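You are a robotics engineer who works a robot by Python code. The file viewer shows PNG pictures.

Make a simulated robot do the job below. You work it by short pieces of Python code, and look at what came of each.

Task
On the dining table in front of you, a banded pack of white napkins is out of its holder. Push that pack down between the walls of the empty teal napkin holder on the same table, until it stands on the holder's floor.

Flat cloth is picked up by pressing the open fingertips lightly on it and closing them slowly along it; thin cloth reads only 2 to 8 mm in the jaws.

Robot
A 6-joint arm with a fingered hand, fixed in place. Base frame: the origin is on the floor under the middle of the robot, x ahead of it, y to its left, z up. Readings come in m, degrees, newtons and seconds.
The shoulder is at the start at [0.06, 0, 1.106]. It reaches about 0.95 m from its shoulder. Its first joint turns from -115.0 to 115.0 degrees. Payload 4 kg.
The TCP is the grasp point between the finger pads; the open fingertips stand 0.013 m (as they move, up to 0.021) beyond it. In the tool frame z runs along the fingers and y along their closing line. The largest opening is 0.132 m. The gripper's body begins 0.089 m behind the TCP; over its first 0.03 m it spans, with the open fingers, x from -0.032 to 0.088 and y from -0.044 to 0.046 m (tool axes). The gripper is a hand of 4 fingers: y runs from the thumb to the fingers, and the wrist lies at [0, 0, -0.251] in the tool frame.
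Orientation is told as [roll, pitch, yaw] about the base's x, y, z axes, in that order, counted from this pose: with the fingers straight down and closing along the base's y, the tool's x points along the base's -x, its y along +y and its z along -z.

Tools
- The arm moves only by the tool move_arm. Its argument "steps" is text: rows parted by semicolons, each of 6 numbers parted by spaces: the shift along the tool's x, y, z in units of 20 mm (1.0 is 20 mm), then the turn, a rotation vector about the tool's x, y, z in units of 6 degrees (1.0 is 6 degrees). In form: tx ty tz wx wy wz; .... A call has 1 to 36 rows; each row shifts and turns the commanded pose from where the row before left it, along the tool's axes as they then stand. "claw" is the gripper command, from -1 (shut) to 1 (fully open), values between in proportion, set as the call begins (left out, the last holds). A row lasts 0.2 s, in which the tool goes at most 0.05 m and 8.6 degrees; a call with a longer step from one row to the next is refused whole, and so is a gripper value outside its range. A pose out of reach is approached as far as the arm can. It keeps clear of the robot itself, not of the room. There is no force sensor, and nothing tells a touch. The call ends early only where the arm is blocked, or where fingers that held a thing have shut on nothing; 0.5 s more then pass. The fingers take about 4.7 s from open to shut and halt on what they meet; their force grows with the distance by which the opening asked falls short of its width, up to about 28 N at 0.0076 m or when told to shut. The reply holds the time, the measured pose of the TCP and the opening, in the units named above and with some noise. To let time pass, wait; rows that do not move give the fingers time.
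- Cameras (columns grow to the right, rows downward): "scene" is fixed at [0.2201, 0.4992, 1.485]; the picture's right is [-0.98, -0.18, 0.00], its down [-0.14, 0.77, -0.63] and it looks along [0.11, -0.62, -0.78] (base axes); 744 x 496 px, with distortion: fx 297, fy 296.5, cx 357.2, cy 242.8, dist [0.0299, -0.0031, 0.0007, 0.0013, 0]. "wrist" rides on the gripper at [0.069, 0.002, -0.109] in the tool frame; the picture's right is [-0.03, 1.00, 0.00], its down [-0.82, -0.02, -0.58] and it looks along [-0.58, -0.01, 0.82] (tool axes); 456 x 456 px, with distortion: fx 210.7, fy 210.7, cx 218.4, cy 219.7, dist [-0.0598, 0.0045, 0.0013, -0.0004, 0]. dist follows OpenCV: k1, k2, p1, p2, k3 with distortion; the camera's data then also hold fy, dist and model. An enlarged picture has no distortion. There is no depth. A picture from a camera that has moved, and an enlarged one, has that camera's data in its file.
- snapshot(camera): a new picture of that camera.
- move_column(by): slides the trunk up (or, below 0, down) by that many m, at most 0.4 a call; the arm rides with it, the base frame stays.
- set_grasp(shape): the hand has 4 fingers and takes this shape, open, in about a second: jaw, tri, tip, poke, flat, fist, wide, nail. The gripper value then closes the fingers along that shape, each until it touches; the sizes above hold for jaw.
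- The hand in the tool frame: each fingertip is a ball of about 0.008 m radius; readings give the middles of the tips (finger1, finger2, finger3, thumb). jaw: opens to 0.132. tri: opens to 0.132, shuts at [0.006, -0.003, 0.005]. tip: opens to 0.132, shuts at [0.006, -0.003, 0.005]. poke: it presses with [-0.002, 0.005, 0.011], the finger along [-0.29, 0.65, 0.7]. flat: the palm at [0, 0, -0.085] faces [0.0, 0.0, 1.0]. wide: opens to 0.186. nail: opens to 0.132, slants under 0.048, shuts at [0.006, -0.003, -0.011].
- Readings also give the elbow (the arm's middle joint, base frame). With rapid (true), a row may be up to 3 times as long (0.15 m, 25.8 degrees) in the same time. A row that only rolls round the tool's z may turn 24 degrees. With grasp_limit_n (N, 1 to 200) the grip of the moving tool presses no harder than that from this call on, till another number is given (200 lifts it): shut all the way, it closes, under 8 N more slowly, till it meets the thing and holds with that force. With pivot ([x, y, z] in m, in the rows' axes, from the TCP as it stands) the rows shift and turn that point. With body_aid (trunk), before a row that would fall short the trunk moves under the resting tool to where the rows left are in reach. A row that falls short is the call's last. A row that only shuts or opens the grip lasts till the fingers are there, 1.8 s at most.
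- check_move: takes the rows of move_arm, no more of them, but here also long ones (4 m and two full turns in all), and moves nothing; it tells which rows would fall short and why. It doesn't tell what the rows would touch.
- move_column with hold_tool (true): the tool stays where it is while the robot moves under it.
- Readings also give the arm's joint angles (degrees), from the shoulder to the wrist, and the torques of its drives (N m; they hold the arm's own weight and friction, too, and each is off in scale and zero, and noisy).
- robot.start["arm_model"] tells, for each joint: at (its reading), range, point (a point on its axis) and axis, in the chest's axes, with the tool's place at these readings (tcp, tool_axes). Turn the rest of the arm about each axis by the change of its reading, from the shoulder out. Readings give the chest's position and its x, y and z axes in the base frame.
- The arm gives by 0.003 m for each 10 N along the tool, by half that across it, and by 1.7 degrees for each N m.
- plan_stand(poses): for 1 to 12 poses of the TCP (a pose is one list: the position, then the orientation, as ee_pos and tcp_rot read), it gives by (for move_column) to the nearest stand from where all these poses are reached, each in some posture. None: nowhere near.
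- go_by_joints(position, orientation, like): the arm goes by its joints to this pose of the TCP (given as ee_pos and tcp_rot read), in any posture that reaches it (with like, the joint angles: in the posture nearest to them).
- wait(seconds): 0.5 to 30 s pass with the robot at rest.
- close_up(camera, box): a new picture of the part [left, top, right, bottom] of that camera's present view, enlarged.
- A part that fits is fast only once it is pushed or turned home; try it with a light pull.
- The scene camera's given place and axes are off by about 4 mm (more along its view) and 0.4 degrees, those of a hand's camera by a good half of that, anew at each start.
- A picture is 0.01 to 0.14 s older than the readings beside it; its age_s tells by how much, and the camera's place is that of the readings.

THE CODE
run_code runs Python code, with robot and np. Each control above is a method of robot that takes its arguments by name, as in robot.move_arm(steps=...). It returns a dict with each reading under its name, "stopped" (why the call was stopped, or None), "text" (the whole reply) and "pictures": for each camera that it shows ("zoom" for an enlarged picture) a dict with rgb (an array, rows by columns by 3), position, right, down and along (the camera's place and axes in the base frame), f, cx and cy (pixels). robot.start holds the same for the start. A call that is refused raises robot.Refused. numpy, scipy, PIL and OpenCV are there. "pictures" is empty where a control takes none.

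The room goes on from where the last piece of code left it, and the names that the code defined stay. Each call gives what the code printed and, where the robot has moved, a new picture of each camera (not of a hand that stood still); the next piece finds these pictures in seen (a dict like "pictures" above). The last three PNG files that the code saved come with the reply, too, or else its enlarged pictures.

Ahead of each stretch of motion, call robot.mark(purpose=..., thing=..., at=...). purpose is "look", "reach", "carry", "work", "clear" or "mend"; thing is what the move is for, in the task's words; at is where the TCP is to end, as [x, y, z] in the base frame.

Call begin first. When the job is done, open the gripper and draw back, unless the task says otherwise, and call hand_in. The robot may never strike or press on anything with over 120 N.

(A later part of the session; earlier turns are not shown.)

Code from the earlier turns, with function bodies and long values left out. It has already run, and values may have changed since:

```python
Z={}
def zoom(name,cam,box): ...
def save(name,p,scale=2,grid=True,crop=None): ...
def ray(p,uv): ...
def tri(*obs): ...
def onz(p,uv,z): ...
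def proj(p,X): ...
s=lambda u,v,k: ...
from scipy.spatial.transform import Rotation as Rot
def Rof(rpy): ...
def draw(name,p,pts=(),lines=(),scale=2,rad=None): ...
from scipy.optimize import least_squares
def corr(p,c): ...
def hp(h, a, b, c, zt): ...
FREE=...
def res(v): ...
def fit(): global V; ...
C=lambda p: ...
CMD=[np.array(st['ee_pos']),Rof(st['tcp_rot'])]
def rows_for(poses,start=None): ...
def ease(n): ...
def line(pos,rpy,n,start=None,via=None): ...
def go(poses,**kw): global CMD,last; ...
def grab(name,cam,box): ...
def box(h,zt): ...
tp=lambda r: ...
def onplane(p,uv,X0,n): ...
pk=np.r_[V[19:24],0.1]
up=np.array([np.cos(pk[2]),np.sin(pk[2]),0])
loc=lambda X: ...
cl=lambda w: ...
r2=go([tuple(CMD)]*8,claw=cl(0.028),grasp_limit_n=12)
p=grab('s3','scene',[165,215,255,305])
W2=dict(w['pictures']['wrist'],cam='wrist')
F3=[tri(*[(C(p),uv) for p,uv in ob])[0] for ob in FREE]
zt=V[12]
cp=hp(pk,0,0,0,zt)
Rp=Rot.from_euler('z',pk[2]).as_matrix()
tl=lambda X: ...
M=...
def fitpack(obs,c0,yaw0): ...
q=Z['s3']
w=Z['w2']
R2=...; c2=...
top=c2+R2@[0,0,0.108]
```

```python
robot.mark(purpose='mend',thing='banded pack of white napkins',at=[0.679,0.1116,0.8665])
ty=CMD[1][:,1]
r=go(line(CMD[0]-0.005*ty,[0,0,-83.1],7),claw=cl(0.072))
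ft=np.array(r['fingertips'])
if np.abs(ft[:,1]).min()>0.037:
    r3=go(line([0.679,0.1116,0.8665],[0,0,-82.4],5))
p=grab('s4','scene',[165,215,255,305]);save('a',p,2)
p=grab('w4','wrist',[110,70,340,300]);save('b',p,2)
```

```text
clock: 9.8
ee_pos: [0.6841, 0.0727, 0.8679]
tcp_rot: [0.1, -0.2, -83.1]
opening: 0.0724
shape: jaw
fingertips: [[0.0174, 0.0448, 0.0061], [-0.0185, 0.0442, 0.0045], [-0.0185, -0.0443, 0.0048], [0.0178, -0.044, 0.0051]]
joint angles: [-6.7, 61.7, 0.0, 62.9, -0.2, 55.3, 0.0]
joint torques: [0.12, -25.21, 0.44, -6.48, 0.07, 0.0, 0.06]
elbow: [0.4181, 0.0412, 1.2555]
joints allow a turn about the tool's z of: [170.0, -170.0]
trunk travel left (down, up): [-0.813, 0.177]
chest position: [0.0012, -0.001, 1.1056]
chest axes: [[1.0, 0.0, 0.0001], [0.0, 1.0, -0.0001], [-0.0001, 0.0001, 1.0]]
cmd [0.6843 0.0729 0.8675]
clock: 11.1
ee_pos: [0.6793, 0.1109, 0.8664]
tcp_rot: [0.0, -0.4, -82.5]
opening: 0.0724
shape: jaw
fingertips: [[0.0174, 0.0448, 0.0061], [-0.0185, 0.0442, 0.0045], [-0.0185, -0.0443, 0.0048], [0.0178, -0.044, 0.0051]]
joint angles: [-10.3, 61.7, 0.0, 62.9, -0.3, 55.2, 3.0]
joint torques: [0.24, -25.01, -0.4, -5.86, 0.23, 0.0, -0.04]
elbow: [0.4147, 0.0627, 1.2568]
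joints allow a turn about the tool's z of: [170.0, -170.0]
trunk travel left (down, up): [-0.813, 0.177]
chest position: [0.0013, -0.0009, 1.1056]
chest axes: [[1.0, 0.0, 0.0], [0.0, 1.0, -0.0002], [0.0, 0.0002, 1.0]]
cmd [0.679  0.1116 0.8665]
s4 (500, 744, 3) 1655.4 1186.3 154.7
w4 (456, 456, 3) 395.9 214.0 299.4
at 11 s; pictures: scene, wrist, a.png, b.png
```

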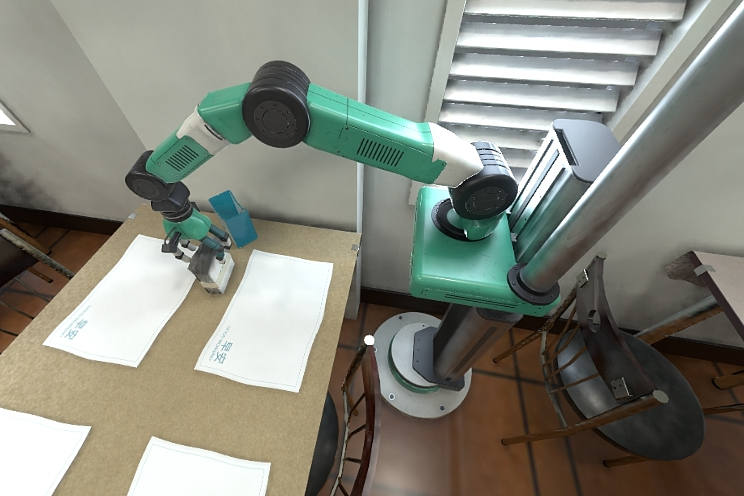

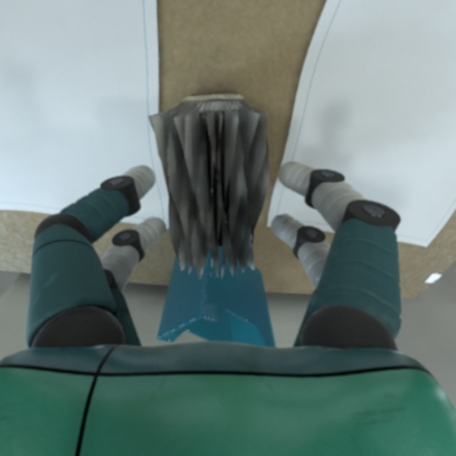

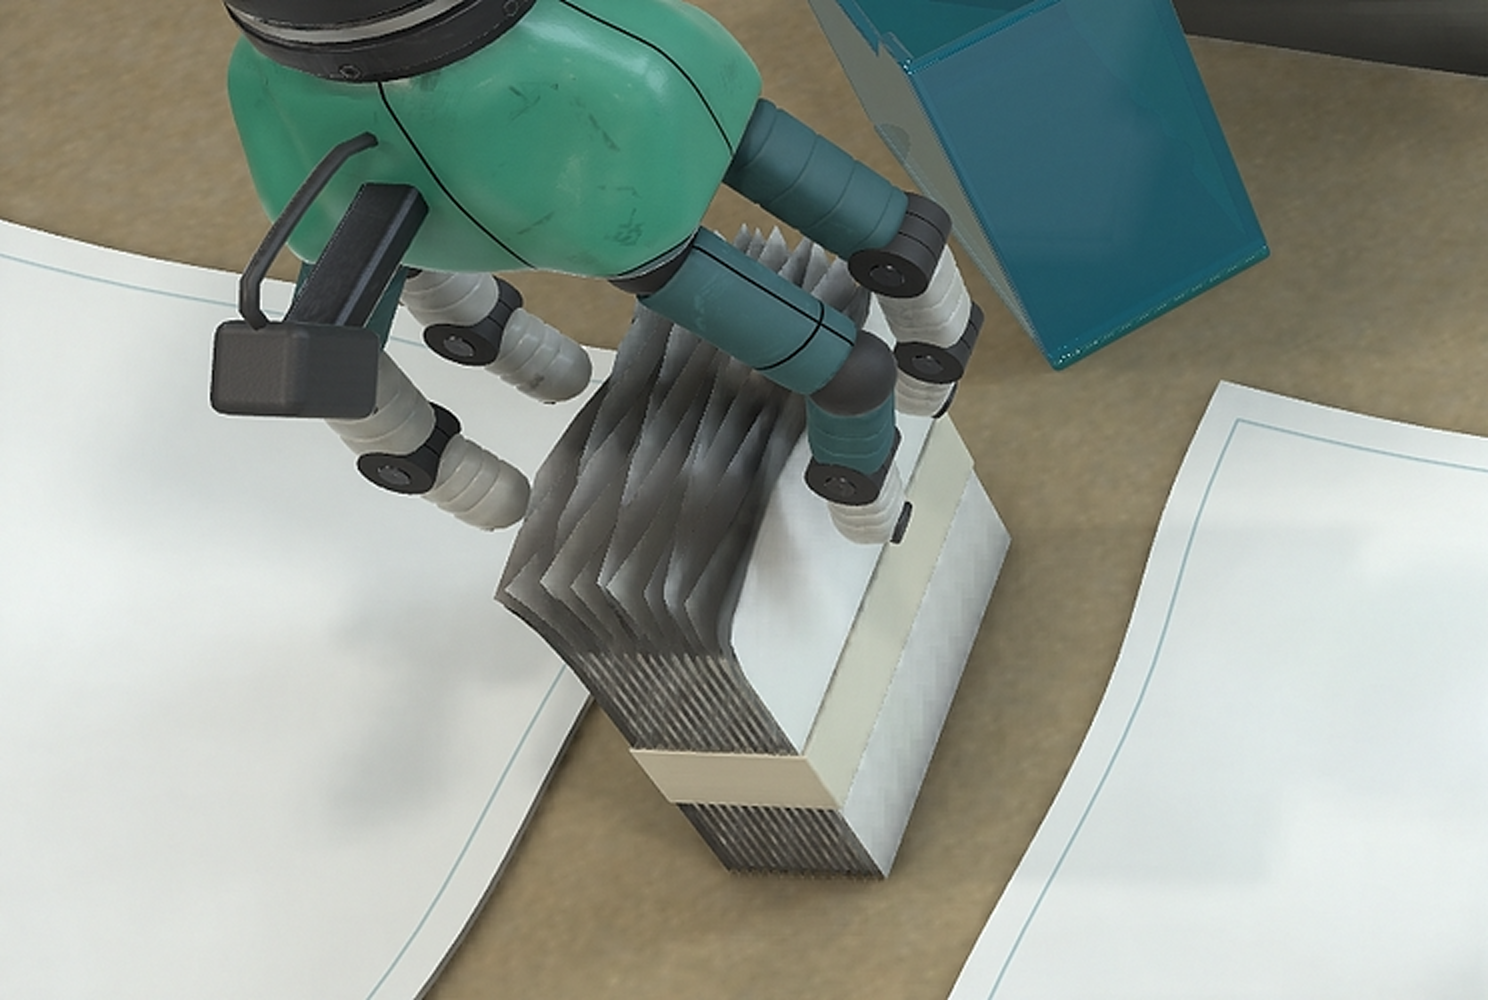

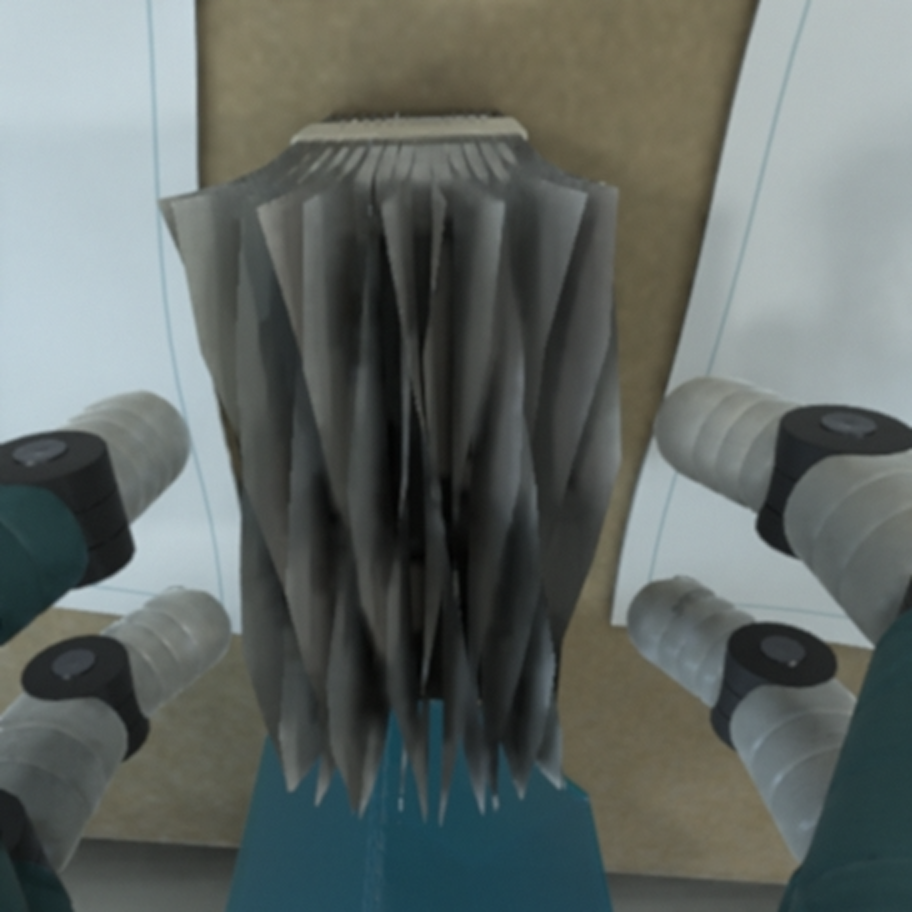

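```python
q=Z['s4'];w=Z['w4']
c4,R4=fitpack([('bN',q,(887,879)),('bF',q,(1011,538)),('bX',q,(728,870)),('btN',q,(804,756)),('bbN',q,(840,808)),('bbF',q,(974,466)),('btX',q,(631,748)),('bbX',q,(672,800)),('tXN',q,(494,599)),('tXN',w,(619,187)),('tN',w,(159,200)),('btN',w,(292,141)),('btX',w,(528,137)),('tXF',w,(564,789)),('s0',w,(291,792)),('s2',w,(361,817)),('s4',w,(441,825)),('s6',w,(521,800))],cp,-83)
top=c4+R4@[0,0,0.108];print(top,Rof(r3['tcp_rot']).T@(top-r3['ee_pos']))
```

```text
pack [0.6768 0.114  0.7539] [  0.2515   0.0686 -82.1813] sd [0.0004 0.0003 0.0003] [0.192  0.1749 0.1536] res mm [0.0854 0.5401 0.8465 0.3348 0.092  0.8646 0.3982 0.722  0.6362 1.2995
 3.2795 0.3295 0.5961 0.1817 1.1282 1.1549 0.6577 0.354 ]
[0.6763 0.1138 0.8618] [ 0.0033 -0.0026  0.0045]
at 11 s; pictures: none, as the robot has not moved
```

```python
robot.mark(purpose='reach',thing='banded pack of white napkins',at=[0.6765,0.1143,0.8665])
a=line([0.6765,0.1143,0.8665],[0,0,-82.2],2)
r5=go(a+[a[-1]]*6,claw=cl(0.028),grasp_limit_n=12)
p=grab('s5','scene',[165,215,255,305]);save('a',p,2)
p=grab('w5','wrist',[110,70,340,300]);save('b',p,2)
```

```text
clock: 12.7
ee_pos: [0.6767, 0.1138, 0.8667]
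tcp_rot: [0.1, -0.2, -81.9]
opening: 0.0396
shape: jaw
fingertips: [[0.0177, 0.0273, 0.0046], [-0.0177, 0.0264, 0.0052], [-0.0179, -0.0265, 0.0033], [0.0184, -0.0253, 0.0055]]
joint angles: [-10.5, 61.3, 0.0, 64.0, -0.3, 54.7, 2.7]
joint torques: [0.36, -25.21, -0.34, -6.62, 0.12, 0.02, 0.03]
elbow: [0.415, 0.0668, 1.2614]
joints allow a turn about the tool's z of: [170.0, -170.0]
trunk travel left (down, up): [-0.813, 0.177]
chest position: [0.0013, -0.001, 1.1056]
chest axes: [[1.0, 0.0, 0.0], [0.0, 1.0, 0.0], [0.0, 0.0, 1.0]]
cmd [0.6765 0.1143 0.8665]
s5 (500, 744, 3) 1655.4 1186.3 154.7
w5 (456, 456, 3) 395.9 214.0 299.4
at 13 s; pictures: scene, wrist, a.png, b.png
```

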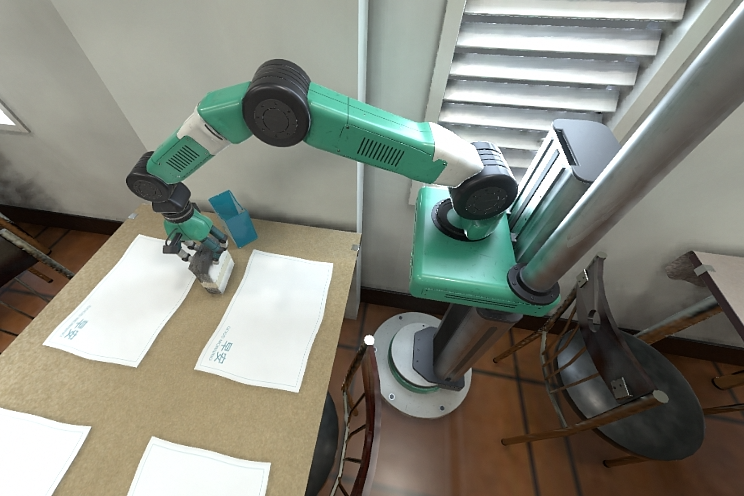

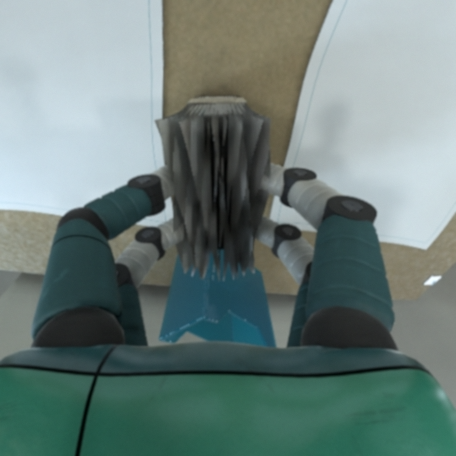

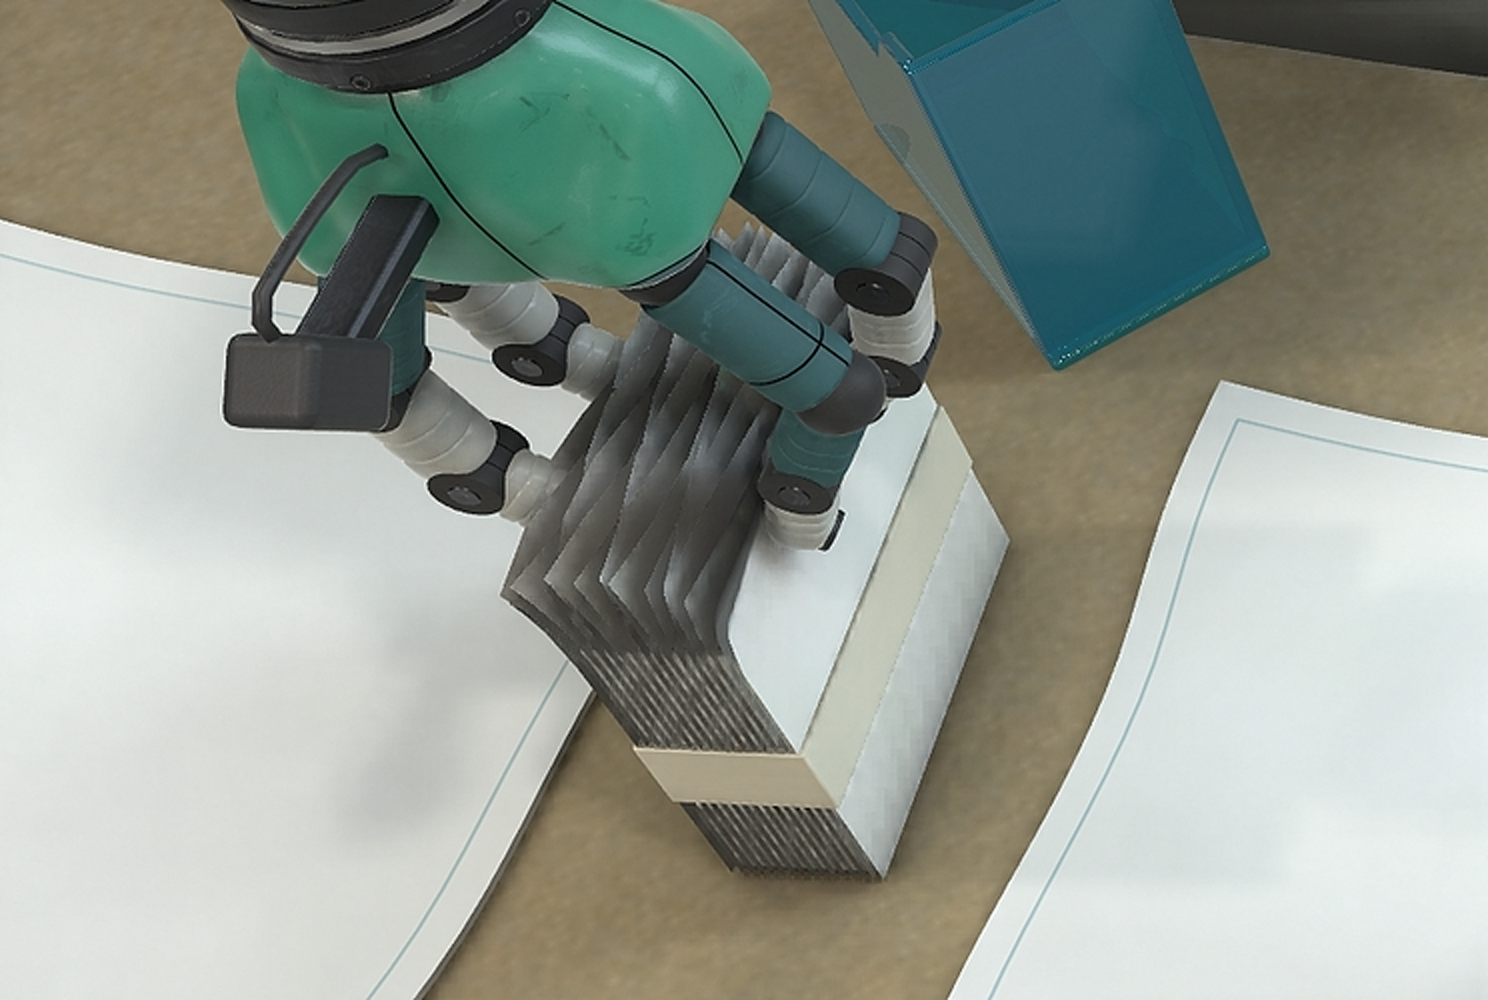

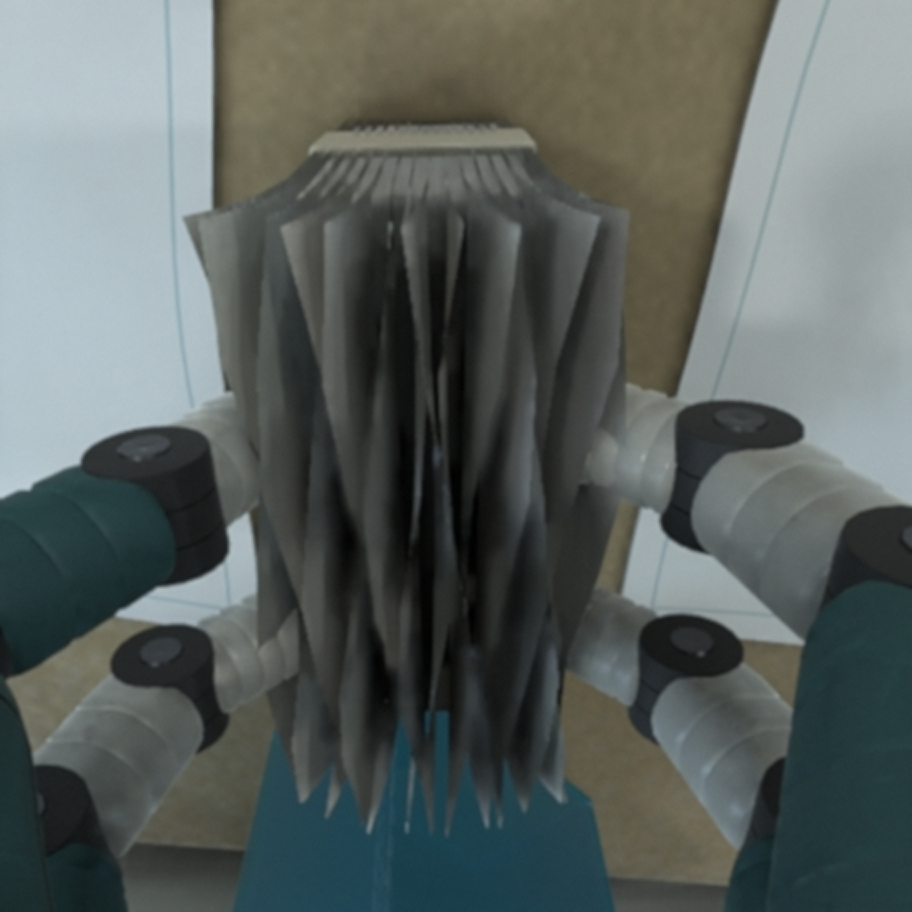

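```python
def bez(P,yaw0,yaw1,n):
    P=np.array(P,float);T=np.linspace(0,1,400)[:,None]
    B=lambda T:(1-T)**3*P[0]+3*T*(1-T)**2*P[1]+3*T*T*(1-T)*P[2]+T**3*P[3]
    S=np.r_[0,np.cumsum(np.linalg.norm(np.diff(B(T),axis=0),axis=1))]
    u=np.arange(1,n+1)/n;u=0.2*u+0.8*(3*u*u-2*u**3)
    return [(B(t),Rof([0,0,yaw0+(yaw1-yaw0)*(3*t*t-2*t**3)])) for t in np.interp(u*S[-1],S,T[:,0])]
path=bez([CMD[0],[0.6765,0.1143,1.08],[0.6995,-0.059,1.05],[0.6995,-0.059,1.004]],-82.2,-39.9,18)
print(np.array([p for p,_ in path]))
robot.mark(purpose='carry',thing='banded pack of white napkins',at=[0.6995,-0.059,1.004])
r6=go(path)
p=grab('s6','scene',[165,150,275,255]);save('a',p,2)
p=grab('w6','wrist',[110,70,340,300]);save('b',p,2)
draw('c',C(p),lines=box(V[13:19],V[12]))
```

```text
[[ 0.6765  0.1143  0.872 ]
 [ 0.6765  0.114   0.8816]
 [ 0.6766  0.1132  0.8946]
 [ 0.6769  0.1115  0.9106]
 [ 0.6773  0.1084  0.9288]
 [ 0.678   0.1032  0.9487]
 [ 0.679   0.0953  0.9693]
 [ 0.6805  0.0841  0.9893]
 [ 0.6825  0.0692  1.0074]
 [ 0.6849  0.0509  1.0219]
 [ 0.6877  0.0303  1.0317]
 [ 0.6905  0.0089  1.0364]
 [ 0.6932 -0.0114  1.0366]
 [ 0.6956 -0.0294  1.0328]
 [ 0.6975 -0.0438  1.0262]
 [ 0.6988 -0.0536  1.0178]
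 [ 0.6994 -0.0582  1.0095]
 [ 0.6995 -0.059   1.004 ]]
clock: 16.7
ee_pos: [0.7002, -0.0602, 1.0043]
tcp_rot: [-0.1, 0.0, -40.1]
opening: 0.0394
shape: jaw
fingertips: [[0.0177, 0.0273, 0.0046], [-0.0177, 0.0264, 0.0052], [-0.0179, -0.0265, 0.0033], [0.0184, -0.0253, 0.0055]]
joint angles: [5.4, 55.5, 0.0, 49.2, -0.1, 75.3, -55.3]
joint torques: [-0.15, -24.47, 0.22, -7.13, 0.03, 0.0, 0.02]
elbow: [0.3998, -0.0314, 1.2969]
joints allow a turn about the tool's z of: [220.0, -110.0]
trunk travel left (down, up): [-0.813, 0.177]
chest position: [0.0014, -0.001, 1.1056]
chest axes: [[1.0, 0.0, -0.0001], [0.0, 1.0, 0.0], [0.0001, 0.0, 1.0]]
cmd [ 0.6995 -0.059   1.004 ]
s6 (500, 744, 3) 1417.1 1021.8 442.0
w6 (456, 456, 3) 395.9 214.0 299.4
at 17 s; pictures: scene, wrist, a.png, b.png, c.png
```

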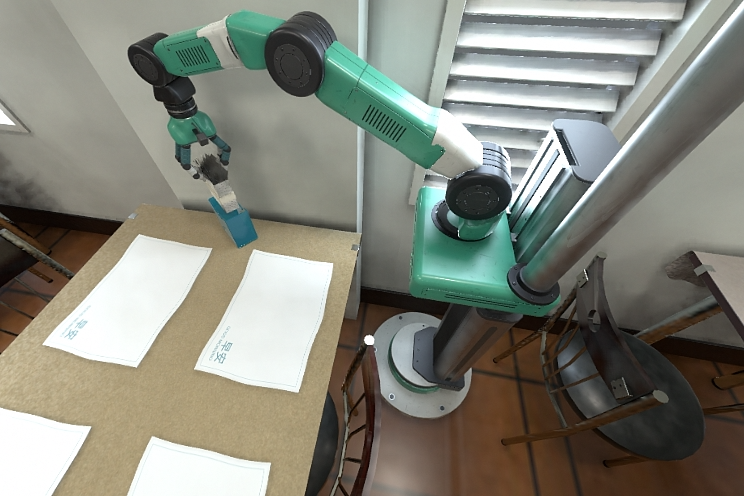

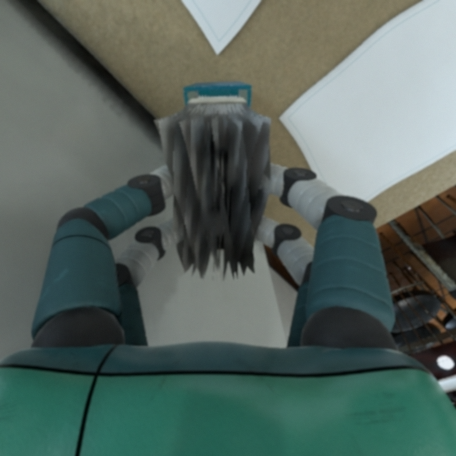

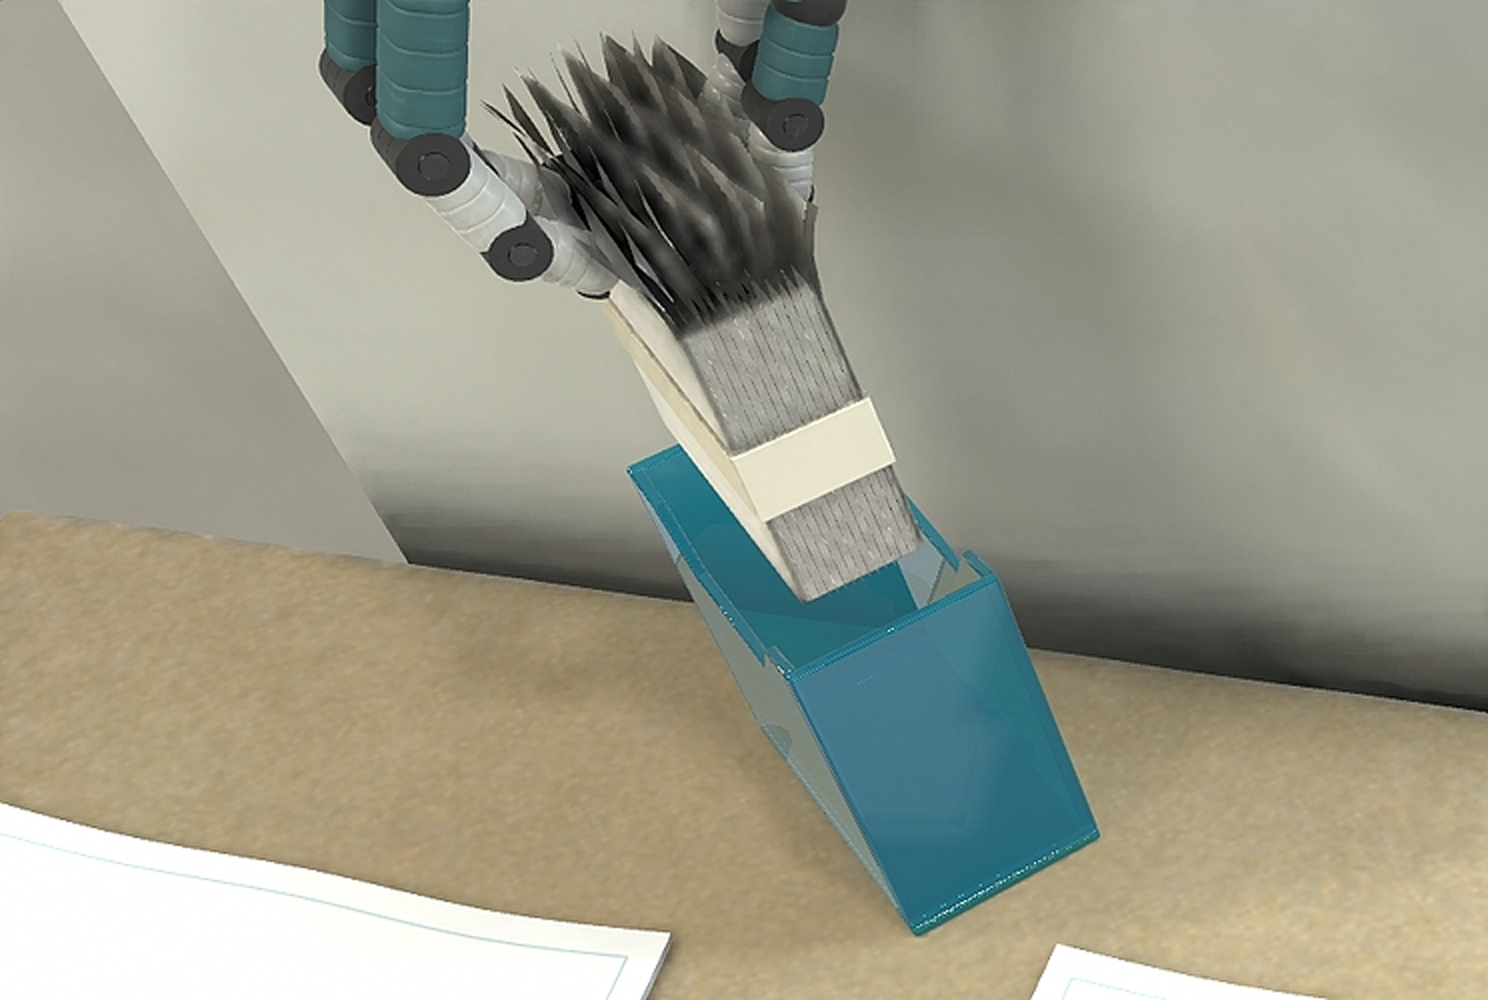

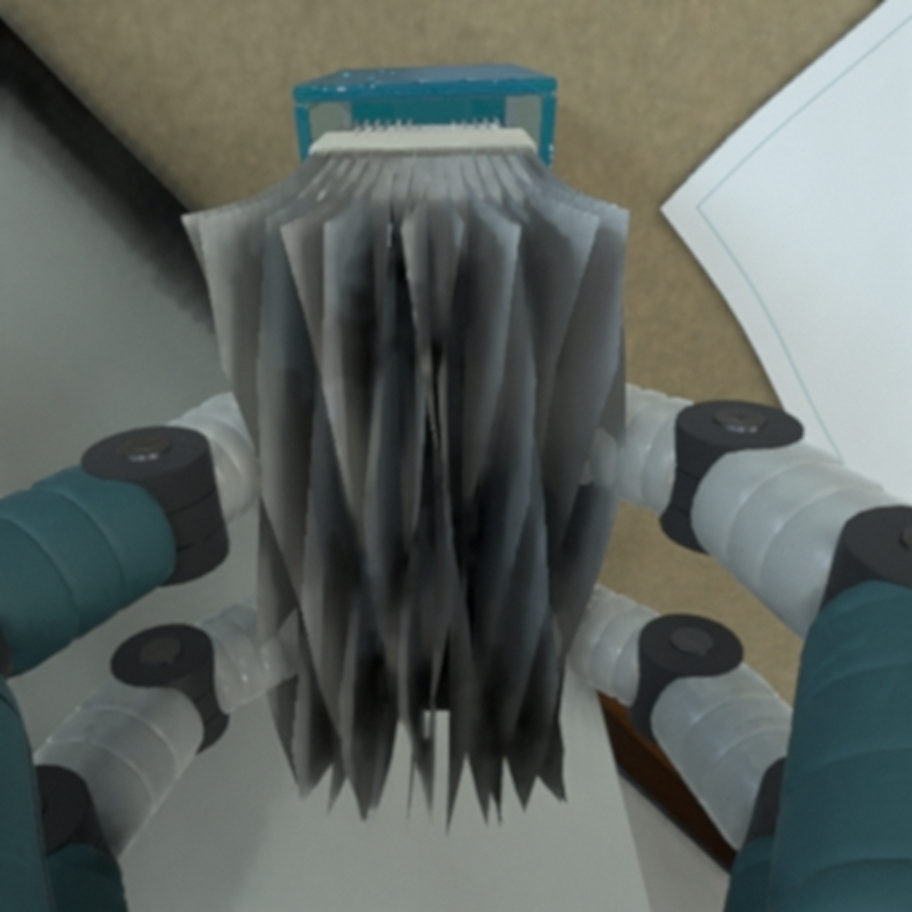

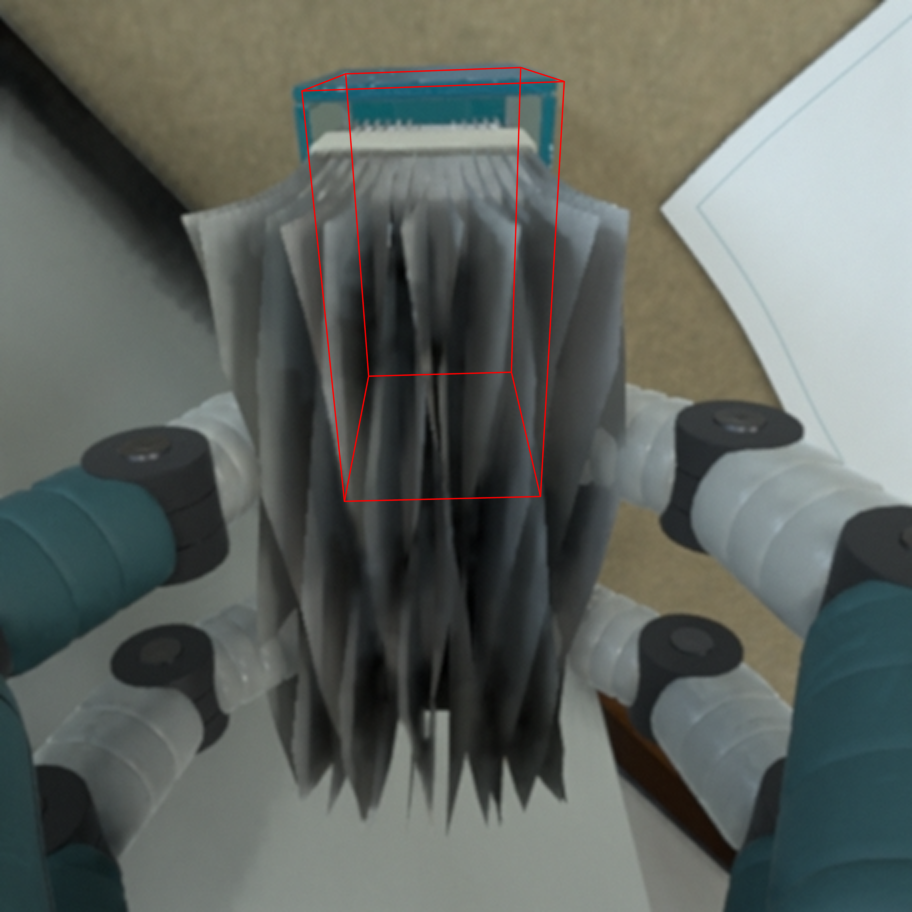

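```python
p=grab('w7','wrist',[176,58,256,138]);save('a',p,2)
w=Z['w6'];q=Z['s6']
for uv in [(294,88),(557,79),(308,102),(542,94)]: print('rim',loc(onz(C(w),s(*uv,2),0.8767)))
for uv in [(343,128),(503,122)]: print('packbot',loc(onz(C(w),s(*uv,2),1.0043-0.1129)))
c6,R6=fitpack([('bN',q,(922,545)),('bX',q,(803,602)),('btN',q,(868,397)),('bbN',q,(895,460)),('btX',q,(731,458)),('bbX',q,(762,521)),('tXN',w,(629,210)),('tN',w,(181,215)),('btN',w,(309,154)),('btX',w,(538,149)),('tXF',w,(567,803)),('s0',w,(304,803)),('s2',w,(366,828)),('s4',w,(447,836)),('s6',w,(525,812))],[0.7,-0.06,0.89],-40)
print('pack in holder frame',loc(c6),[loc(c6+R6@M[k]) for k in ('bN','bX','bF')])
p=grab('s7','scene',[200,180,270,225]);draw('b',C(p),lines=box(V[13:19],V[12]))
```

```text
w7 (456, 456, 3) 1114.3 240.7 892.5
rim [-0.0595 -0.0351  0.8767]
rim [-0.0594  0.0316  0.8767]
rim [-0.0563 -0.0319  0.8767]
rim [-0.0563  0.028   0.8767]
packbot [-0.0515 -0.022   0.8914]
packbot [-0.0516  0.0171  0.8914]
pack [ 0.7001 -0.0577  0.8933] [  2.4693   0.0242 -39.4892] sd [0.0005 0.0005 0.0003] [0.2457 0.3234 0.2182] res mm [1.5003 1.3874 2.1526 1.4625 0.4642 0.9655 1.7654 2.4797 0.5314 1.1307
 0.8254 1.421  0.3478 0.2805 0.7128]
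pack in holder frame [-0.0004  0.0014  0.8933] [array([-0.0517, -0.0186,  0.8925]), array([-0.052 ,  0.0208,  0.8941]), array([ 0.0512, -0.0179,  0.8924])]
s7 (500, 744, 3) 3193.0 1679.5 682.9
at 17 s; pictures: a.png, b.png
```

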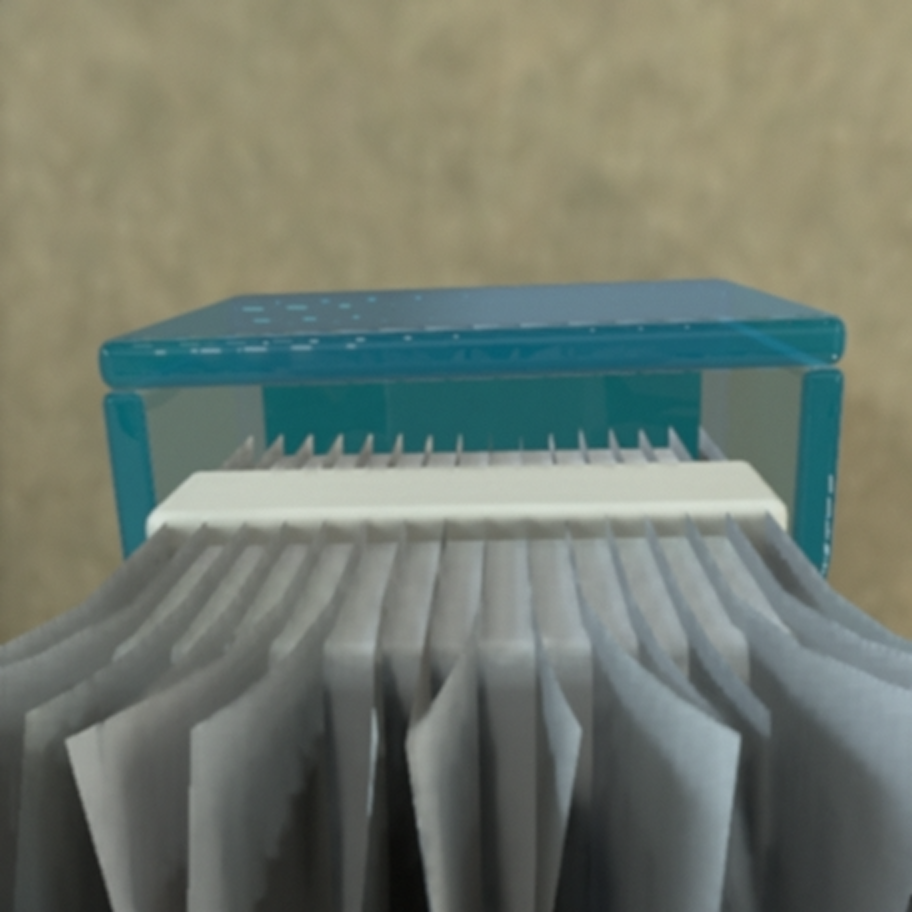

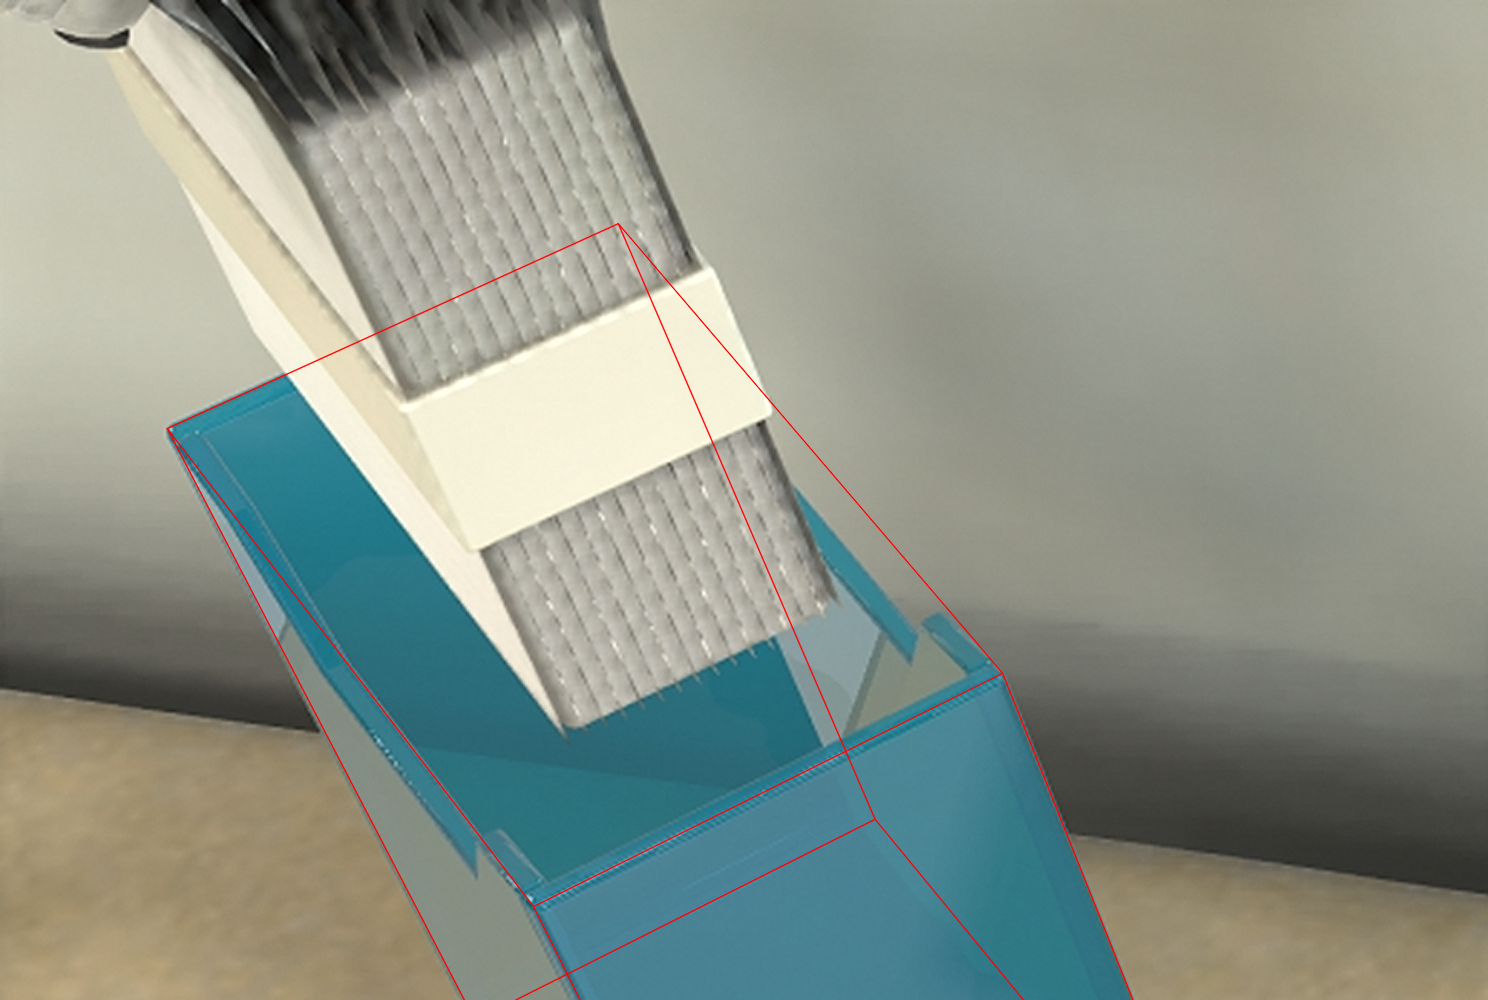

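```python
robot.mark(purpose='work',thing='banded pack of white napkins',at=[0.6997,-0.0592,0.8695])
r7=go(line([0.6997,-0.0592,0.955],[0,0,-39.9],6))
p=grab('s8','scene',[165,150,275,255]);draw('a',C(p),lines=box(V[13:19],V[12]))
p=grab('w8','wrist',[110,70,340,300]);save('b',p,2)
```

```text
clock: 18.4
ee_pos: [0.6994, -0.0595, 0.9555]
tcp_rot: [-0.1, 0.0, -40.1]
opening: 0.0394
shape: jaw
fingertips: [[0.0177, 0.0273, 0.0046], [-0.0177, 0.0264, 0.0052], [-0.0179, -0.0265, 0.0033], [0.0184, -0.0253, 0.0055]]
joint angles: [5.4, 57.7, 0.0, 53.8, -0.1, 68.5, -55.2]
joint torques: [-0.52, -25.16, -0.11, -6.83, 0.07, 0.14, 0.14]
elbow: [0.4069, -0.0342, 1.2832]
joints allow a turn about the tool's z of: [220.0, -110.0]
trunk travel left (down, up): [-0.813, 0.177]
chest position: [0.0013, -0.001, 1.1056]
chest axes: [[1.0, 0.0, 0.0], [0.0, 1.0, 0.0], [0.0, 0.0, 1.0]]
cmd [ 0.6997 -0.0592  0.955 ]
s8 (500, 744, 3) 1417.1 1021.8 442.0
w8 (456, 456, 3) 395.9 214.0 299.4
at 18 s; pictures: scene, wrist, a.png, b.png
```

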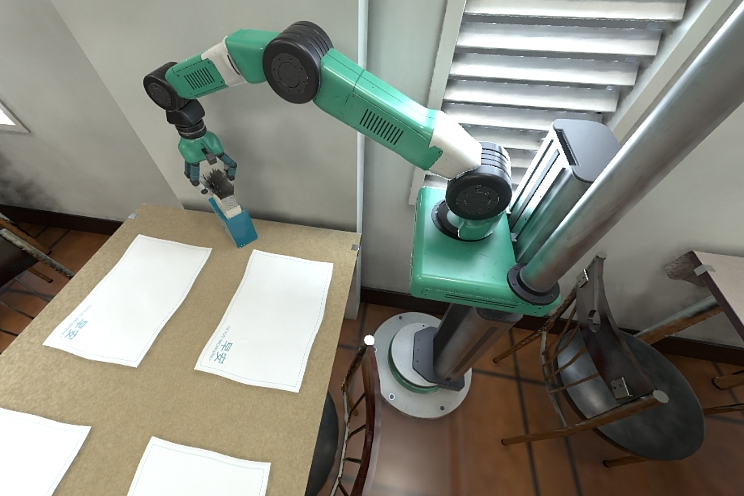

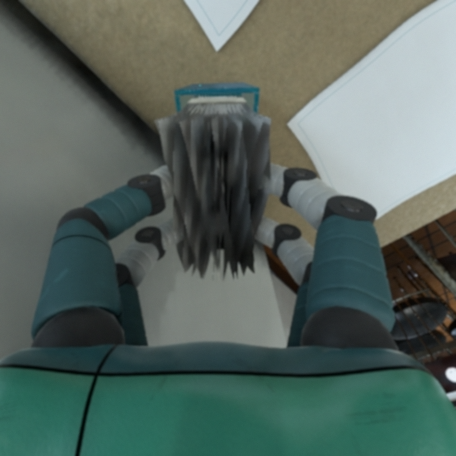

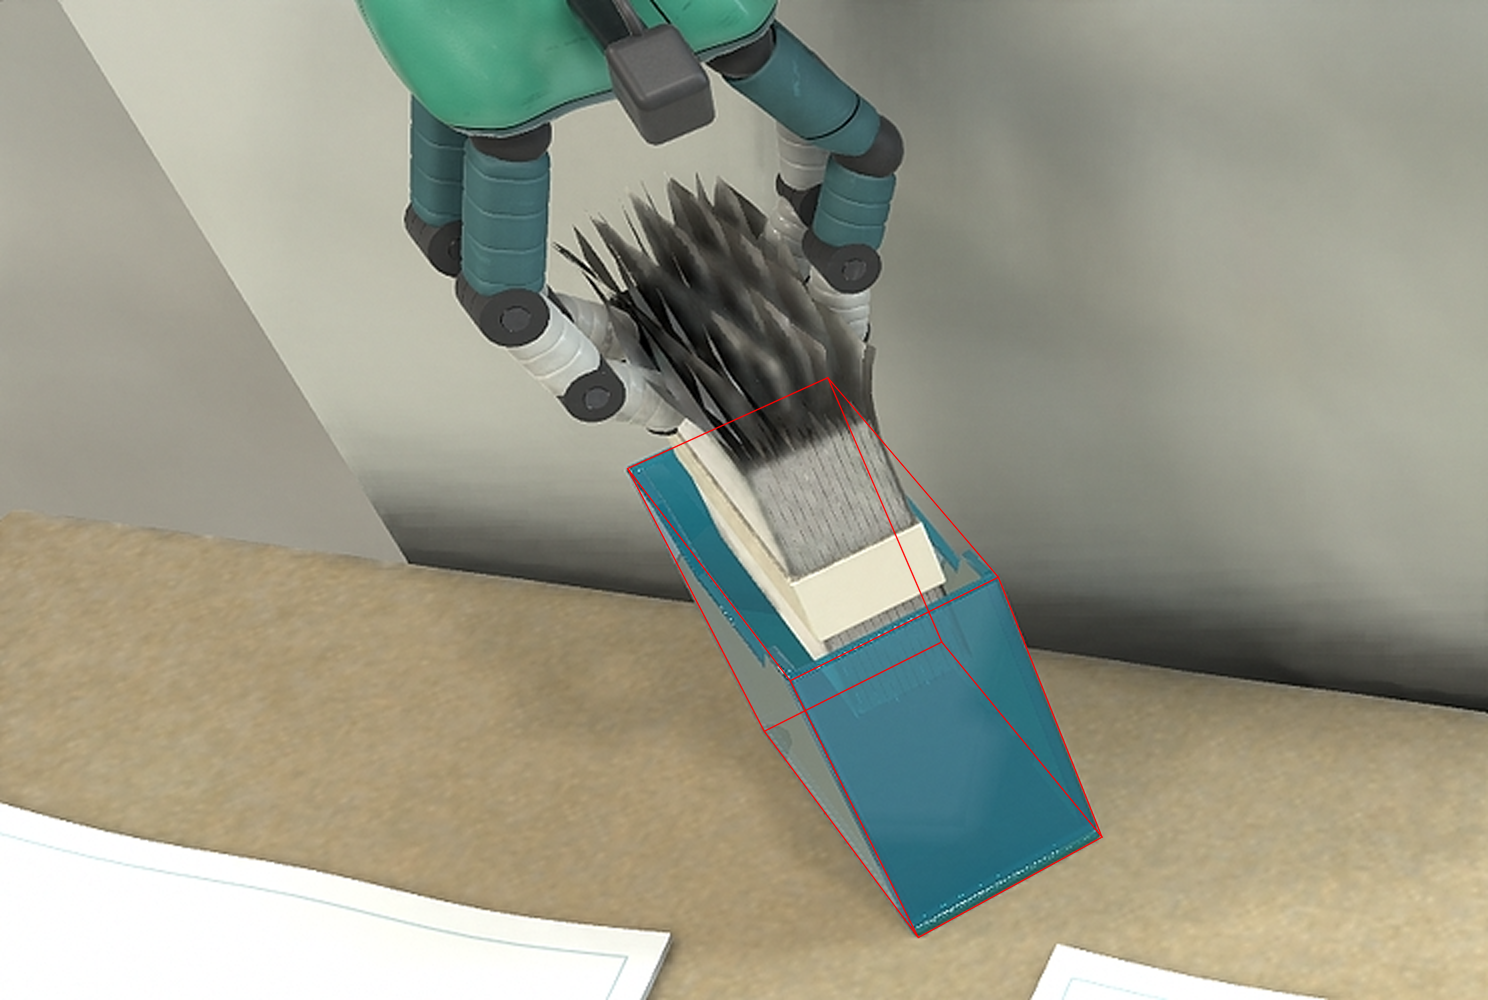

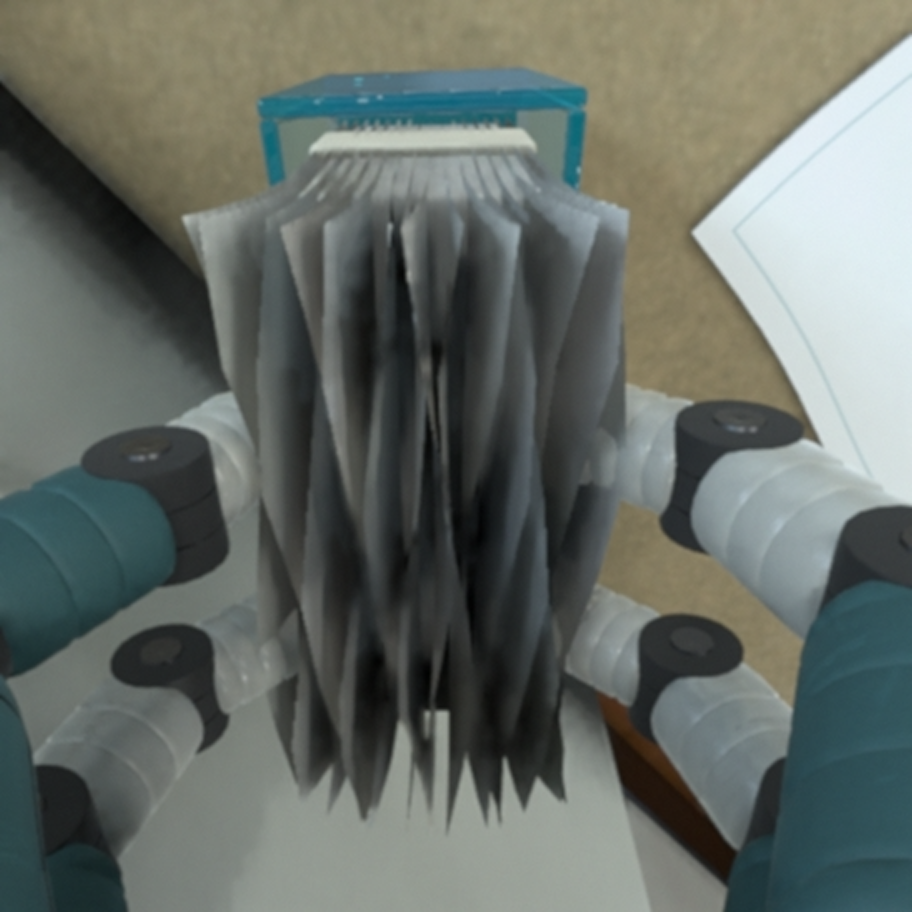

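```python
Rz=Rof([0,0,-39.9])
r8=go([(np.array([0.6997,-0.0592,z]),Rz) for z in (0.948,0.937,0.924,0.911,0.899,0.889,0.882,0.877,0.874,0.872,0.8705)])
p=grab('s9','scene',[185,170,275,255]);draw('a',C(p),lines=box(V[13:19],V[12]));save('c',p,2)
p=grab('w9','wrist',[110,70,340,300]);save('b',p,2)
```

```text
clock: 20.9
ee_pos: [0.7009, -0.0604, 0.8716]
tcp_rot: [-0.1, 0.0, -40.1]
opening: 0.0394
shape: jaw
fingertips: [[0.0177, 0.0273, 0.0046], [-0.0184, 0.0265, 0.0031], [-0.0179, -0.0265, 0.0033], [0.0184, -0.0253, 0.0055]]
joint angles: [5.3, 63.9, 0.0, 56.8, -0.1, 59.3, -55.2]
joint torques: [-0.08, -25.85, 0.34, -6.45, 0.19, -0.02, 0.01]
elbow: [0.4239, -0.0325, 1.2449]
joints allow a turn about the tool's z of: [220.0, -110.0]
trunk travel left (down, up): [-0.813, 0.177]
chest position: [0.0014, -0.001, 1.1056]
chest axes: [[1.0, 0.0, -0.0001], [0.0, 1.0, 0.0], [0.0001, 0.0, 1.0]]
cmd [ 0.6997 -0.0592  0.8705]
s9 (500, 744, 3) 1749.3 1116.6 428.3
w9 (456, 456, 3) 395.9 214.0 299.4
at 21 s; pictures: scene, wrist, a.png, c.png, b.png
```

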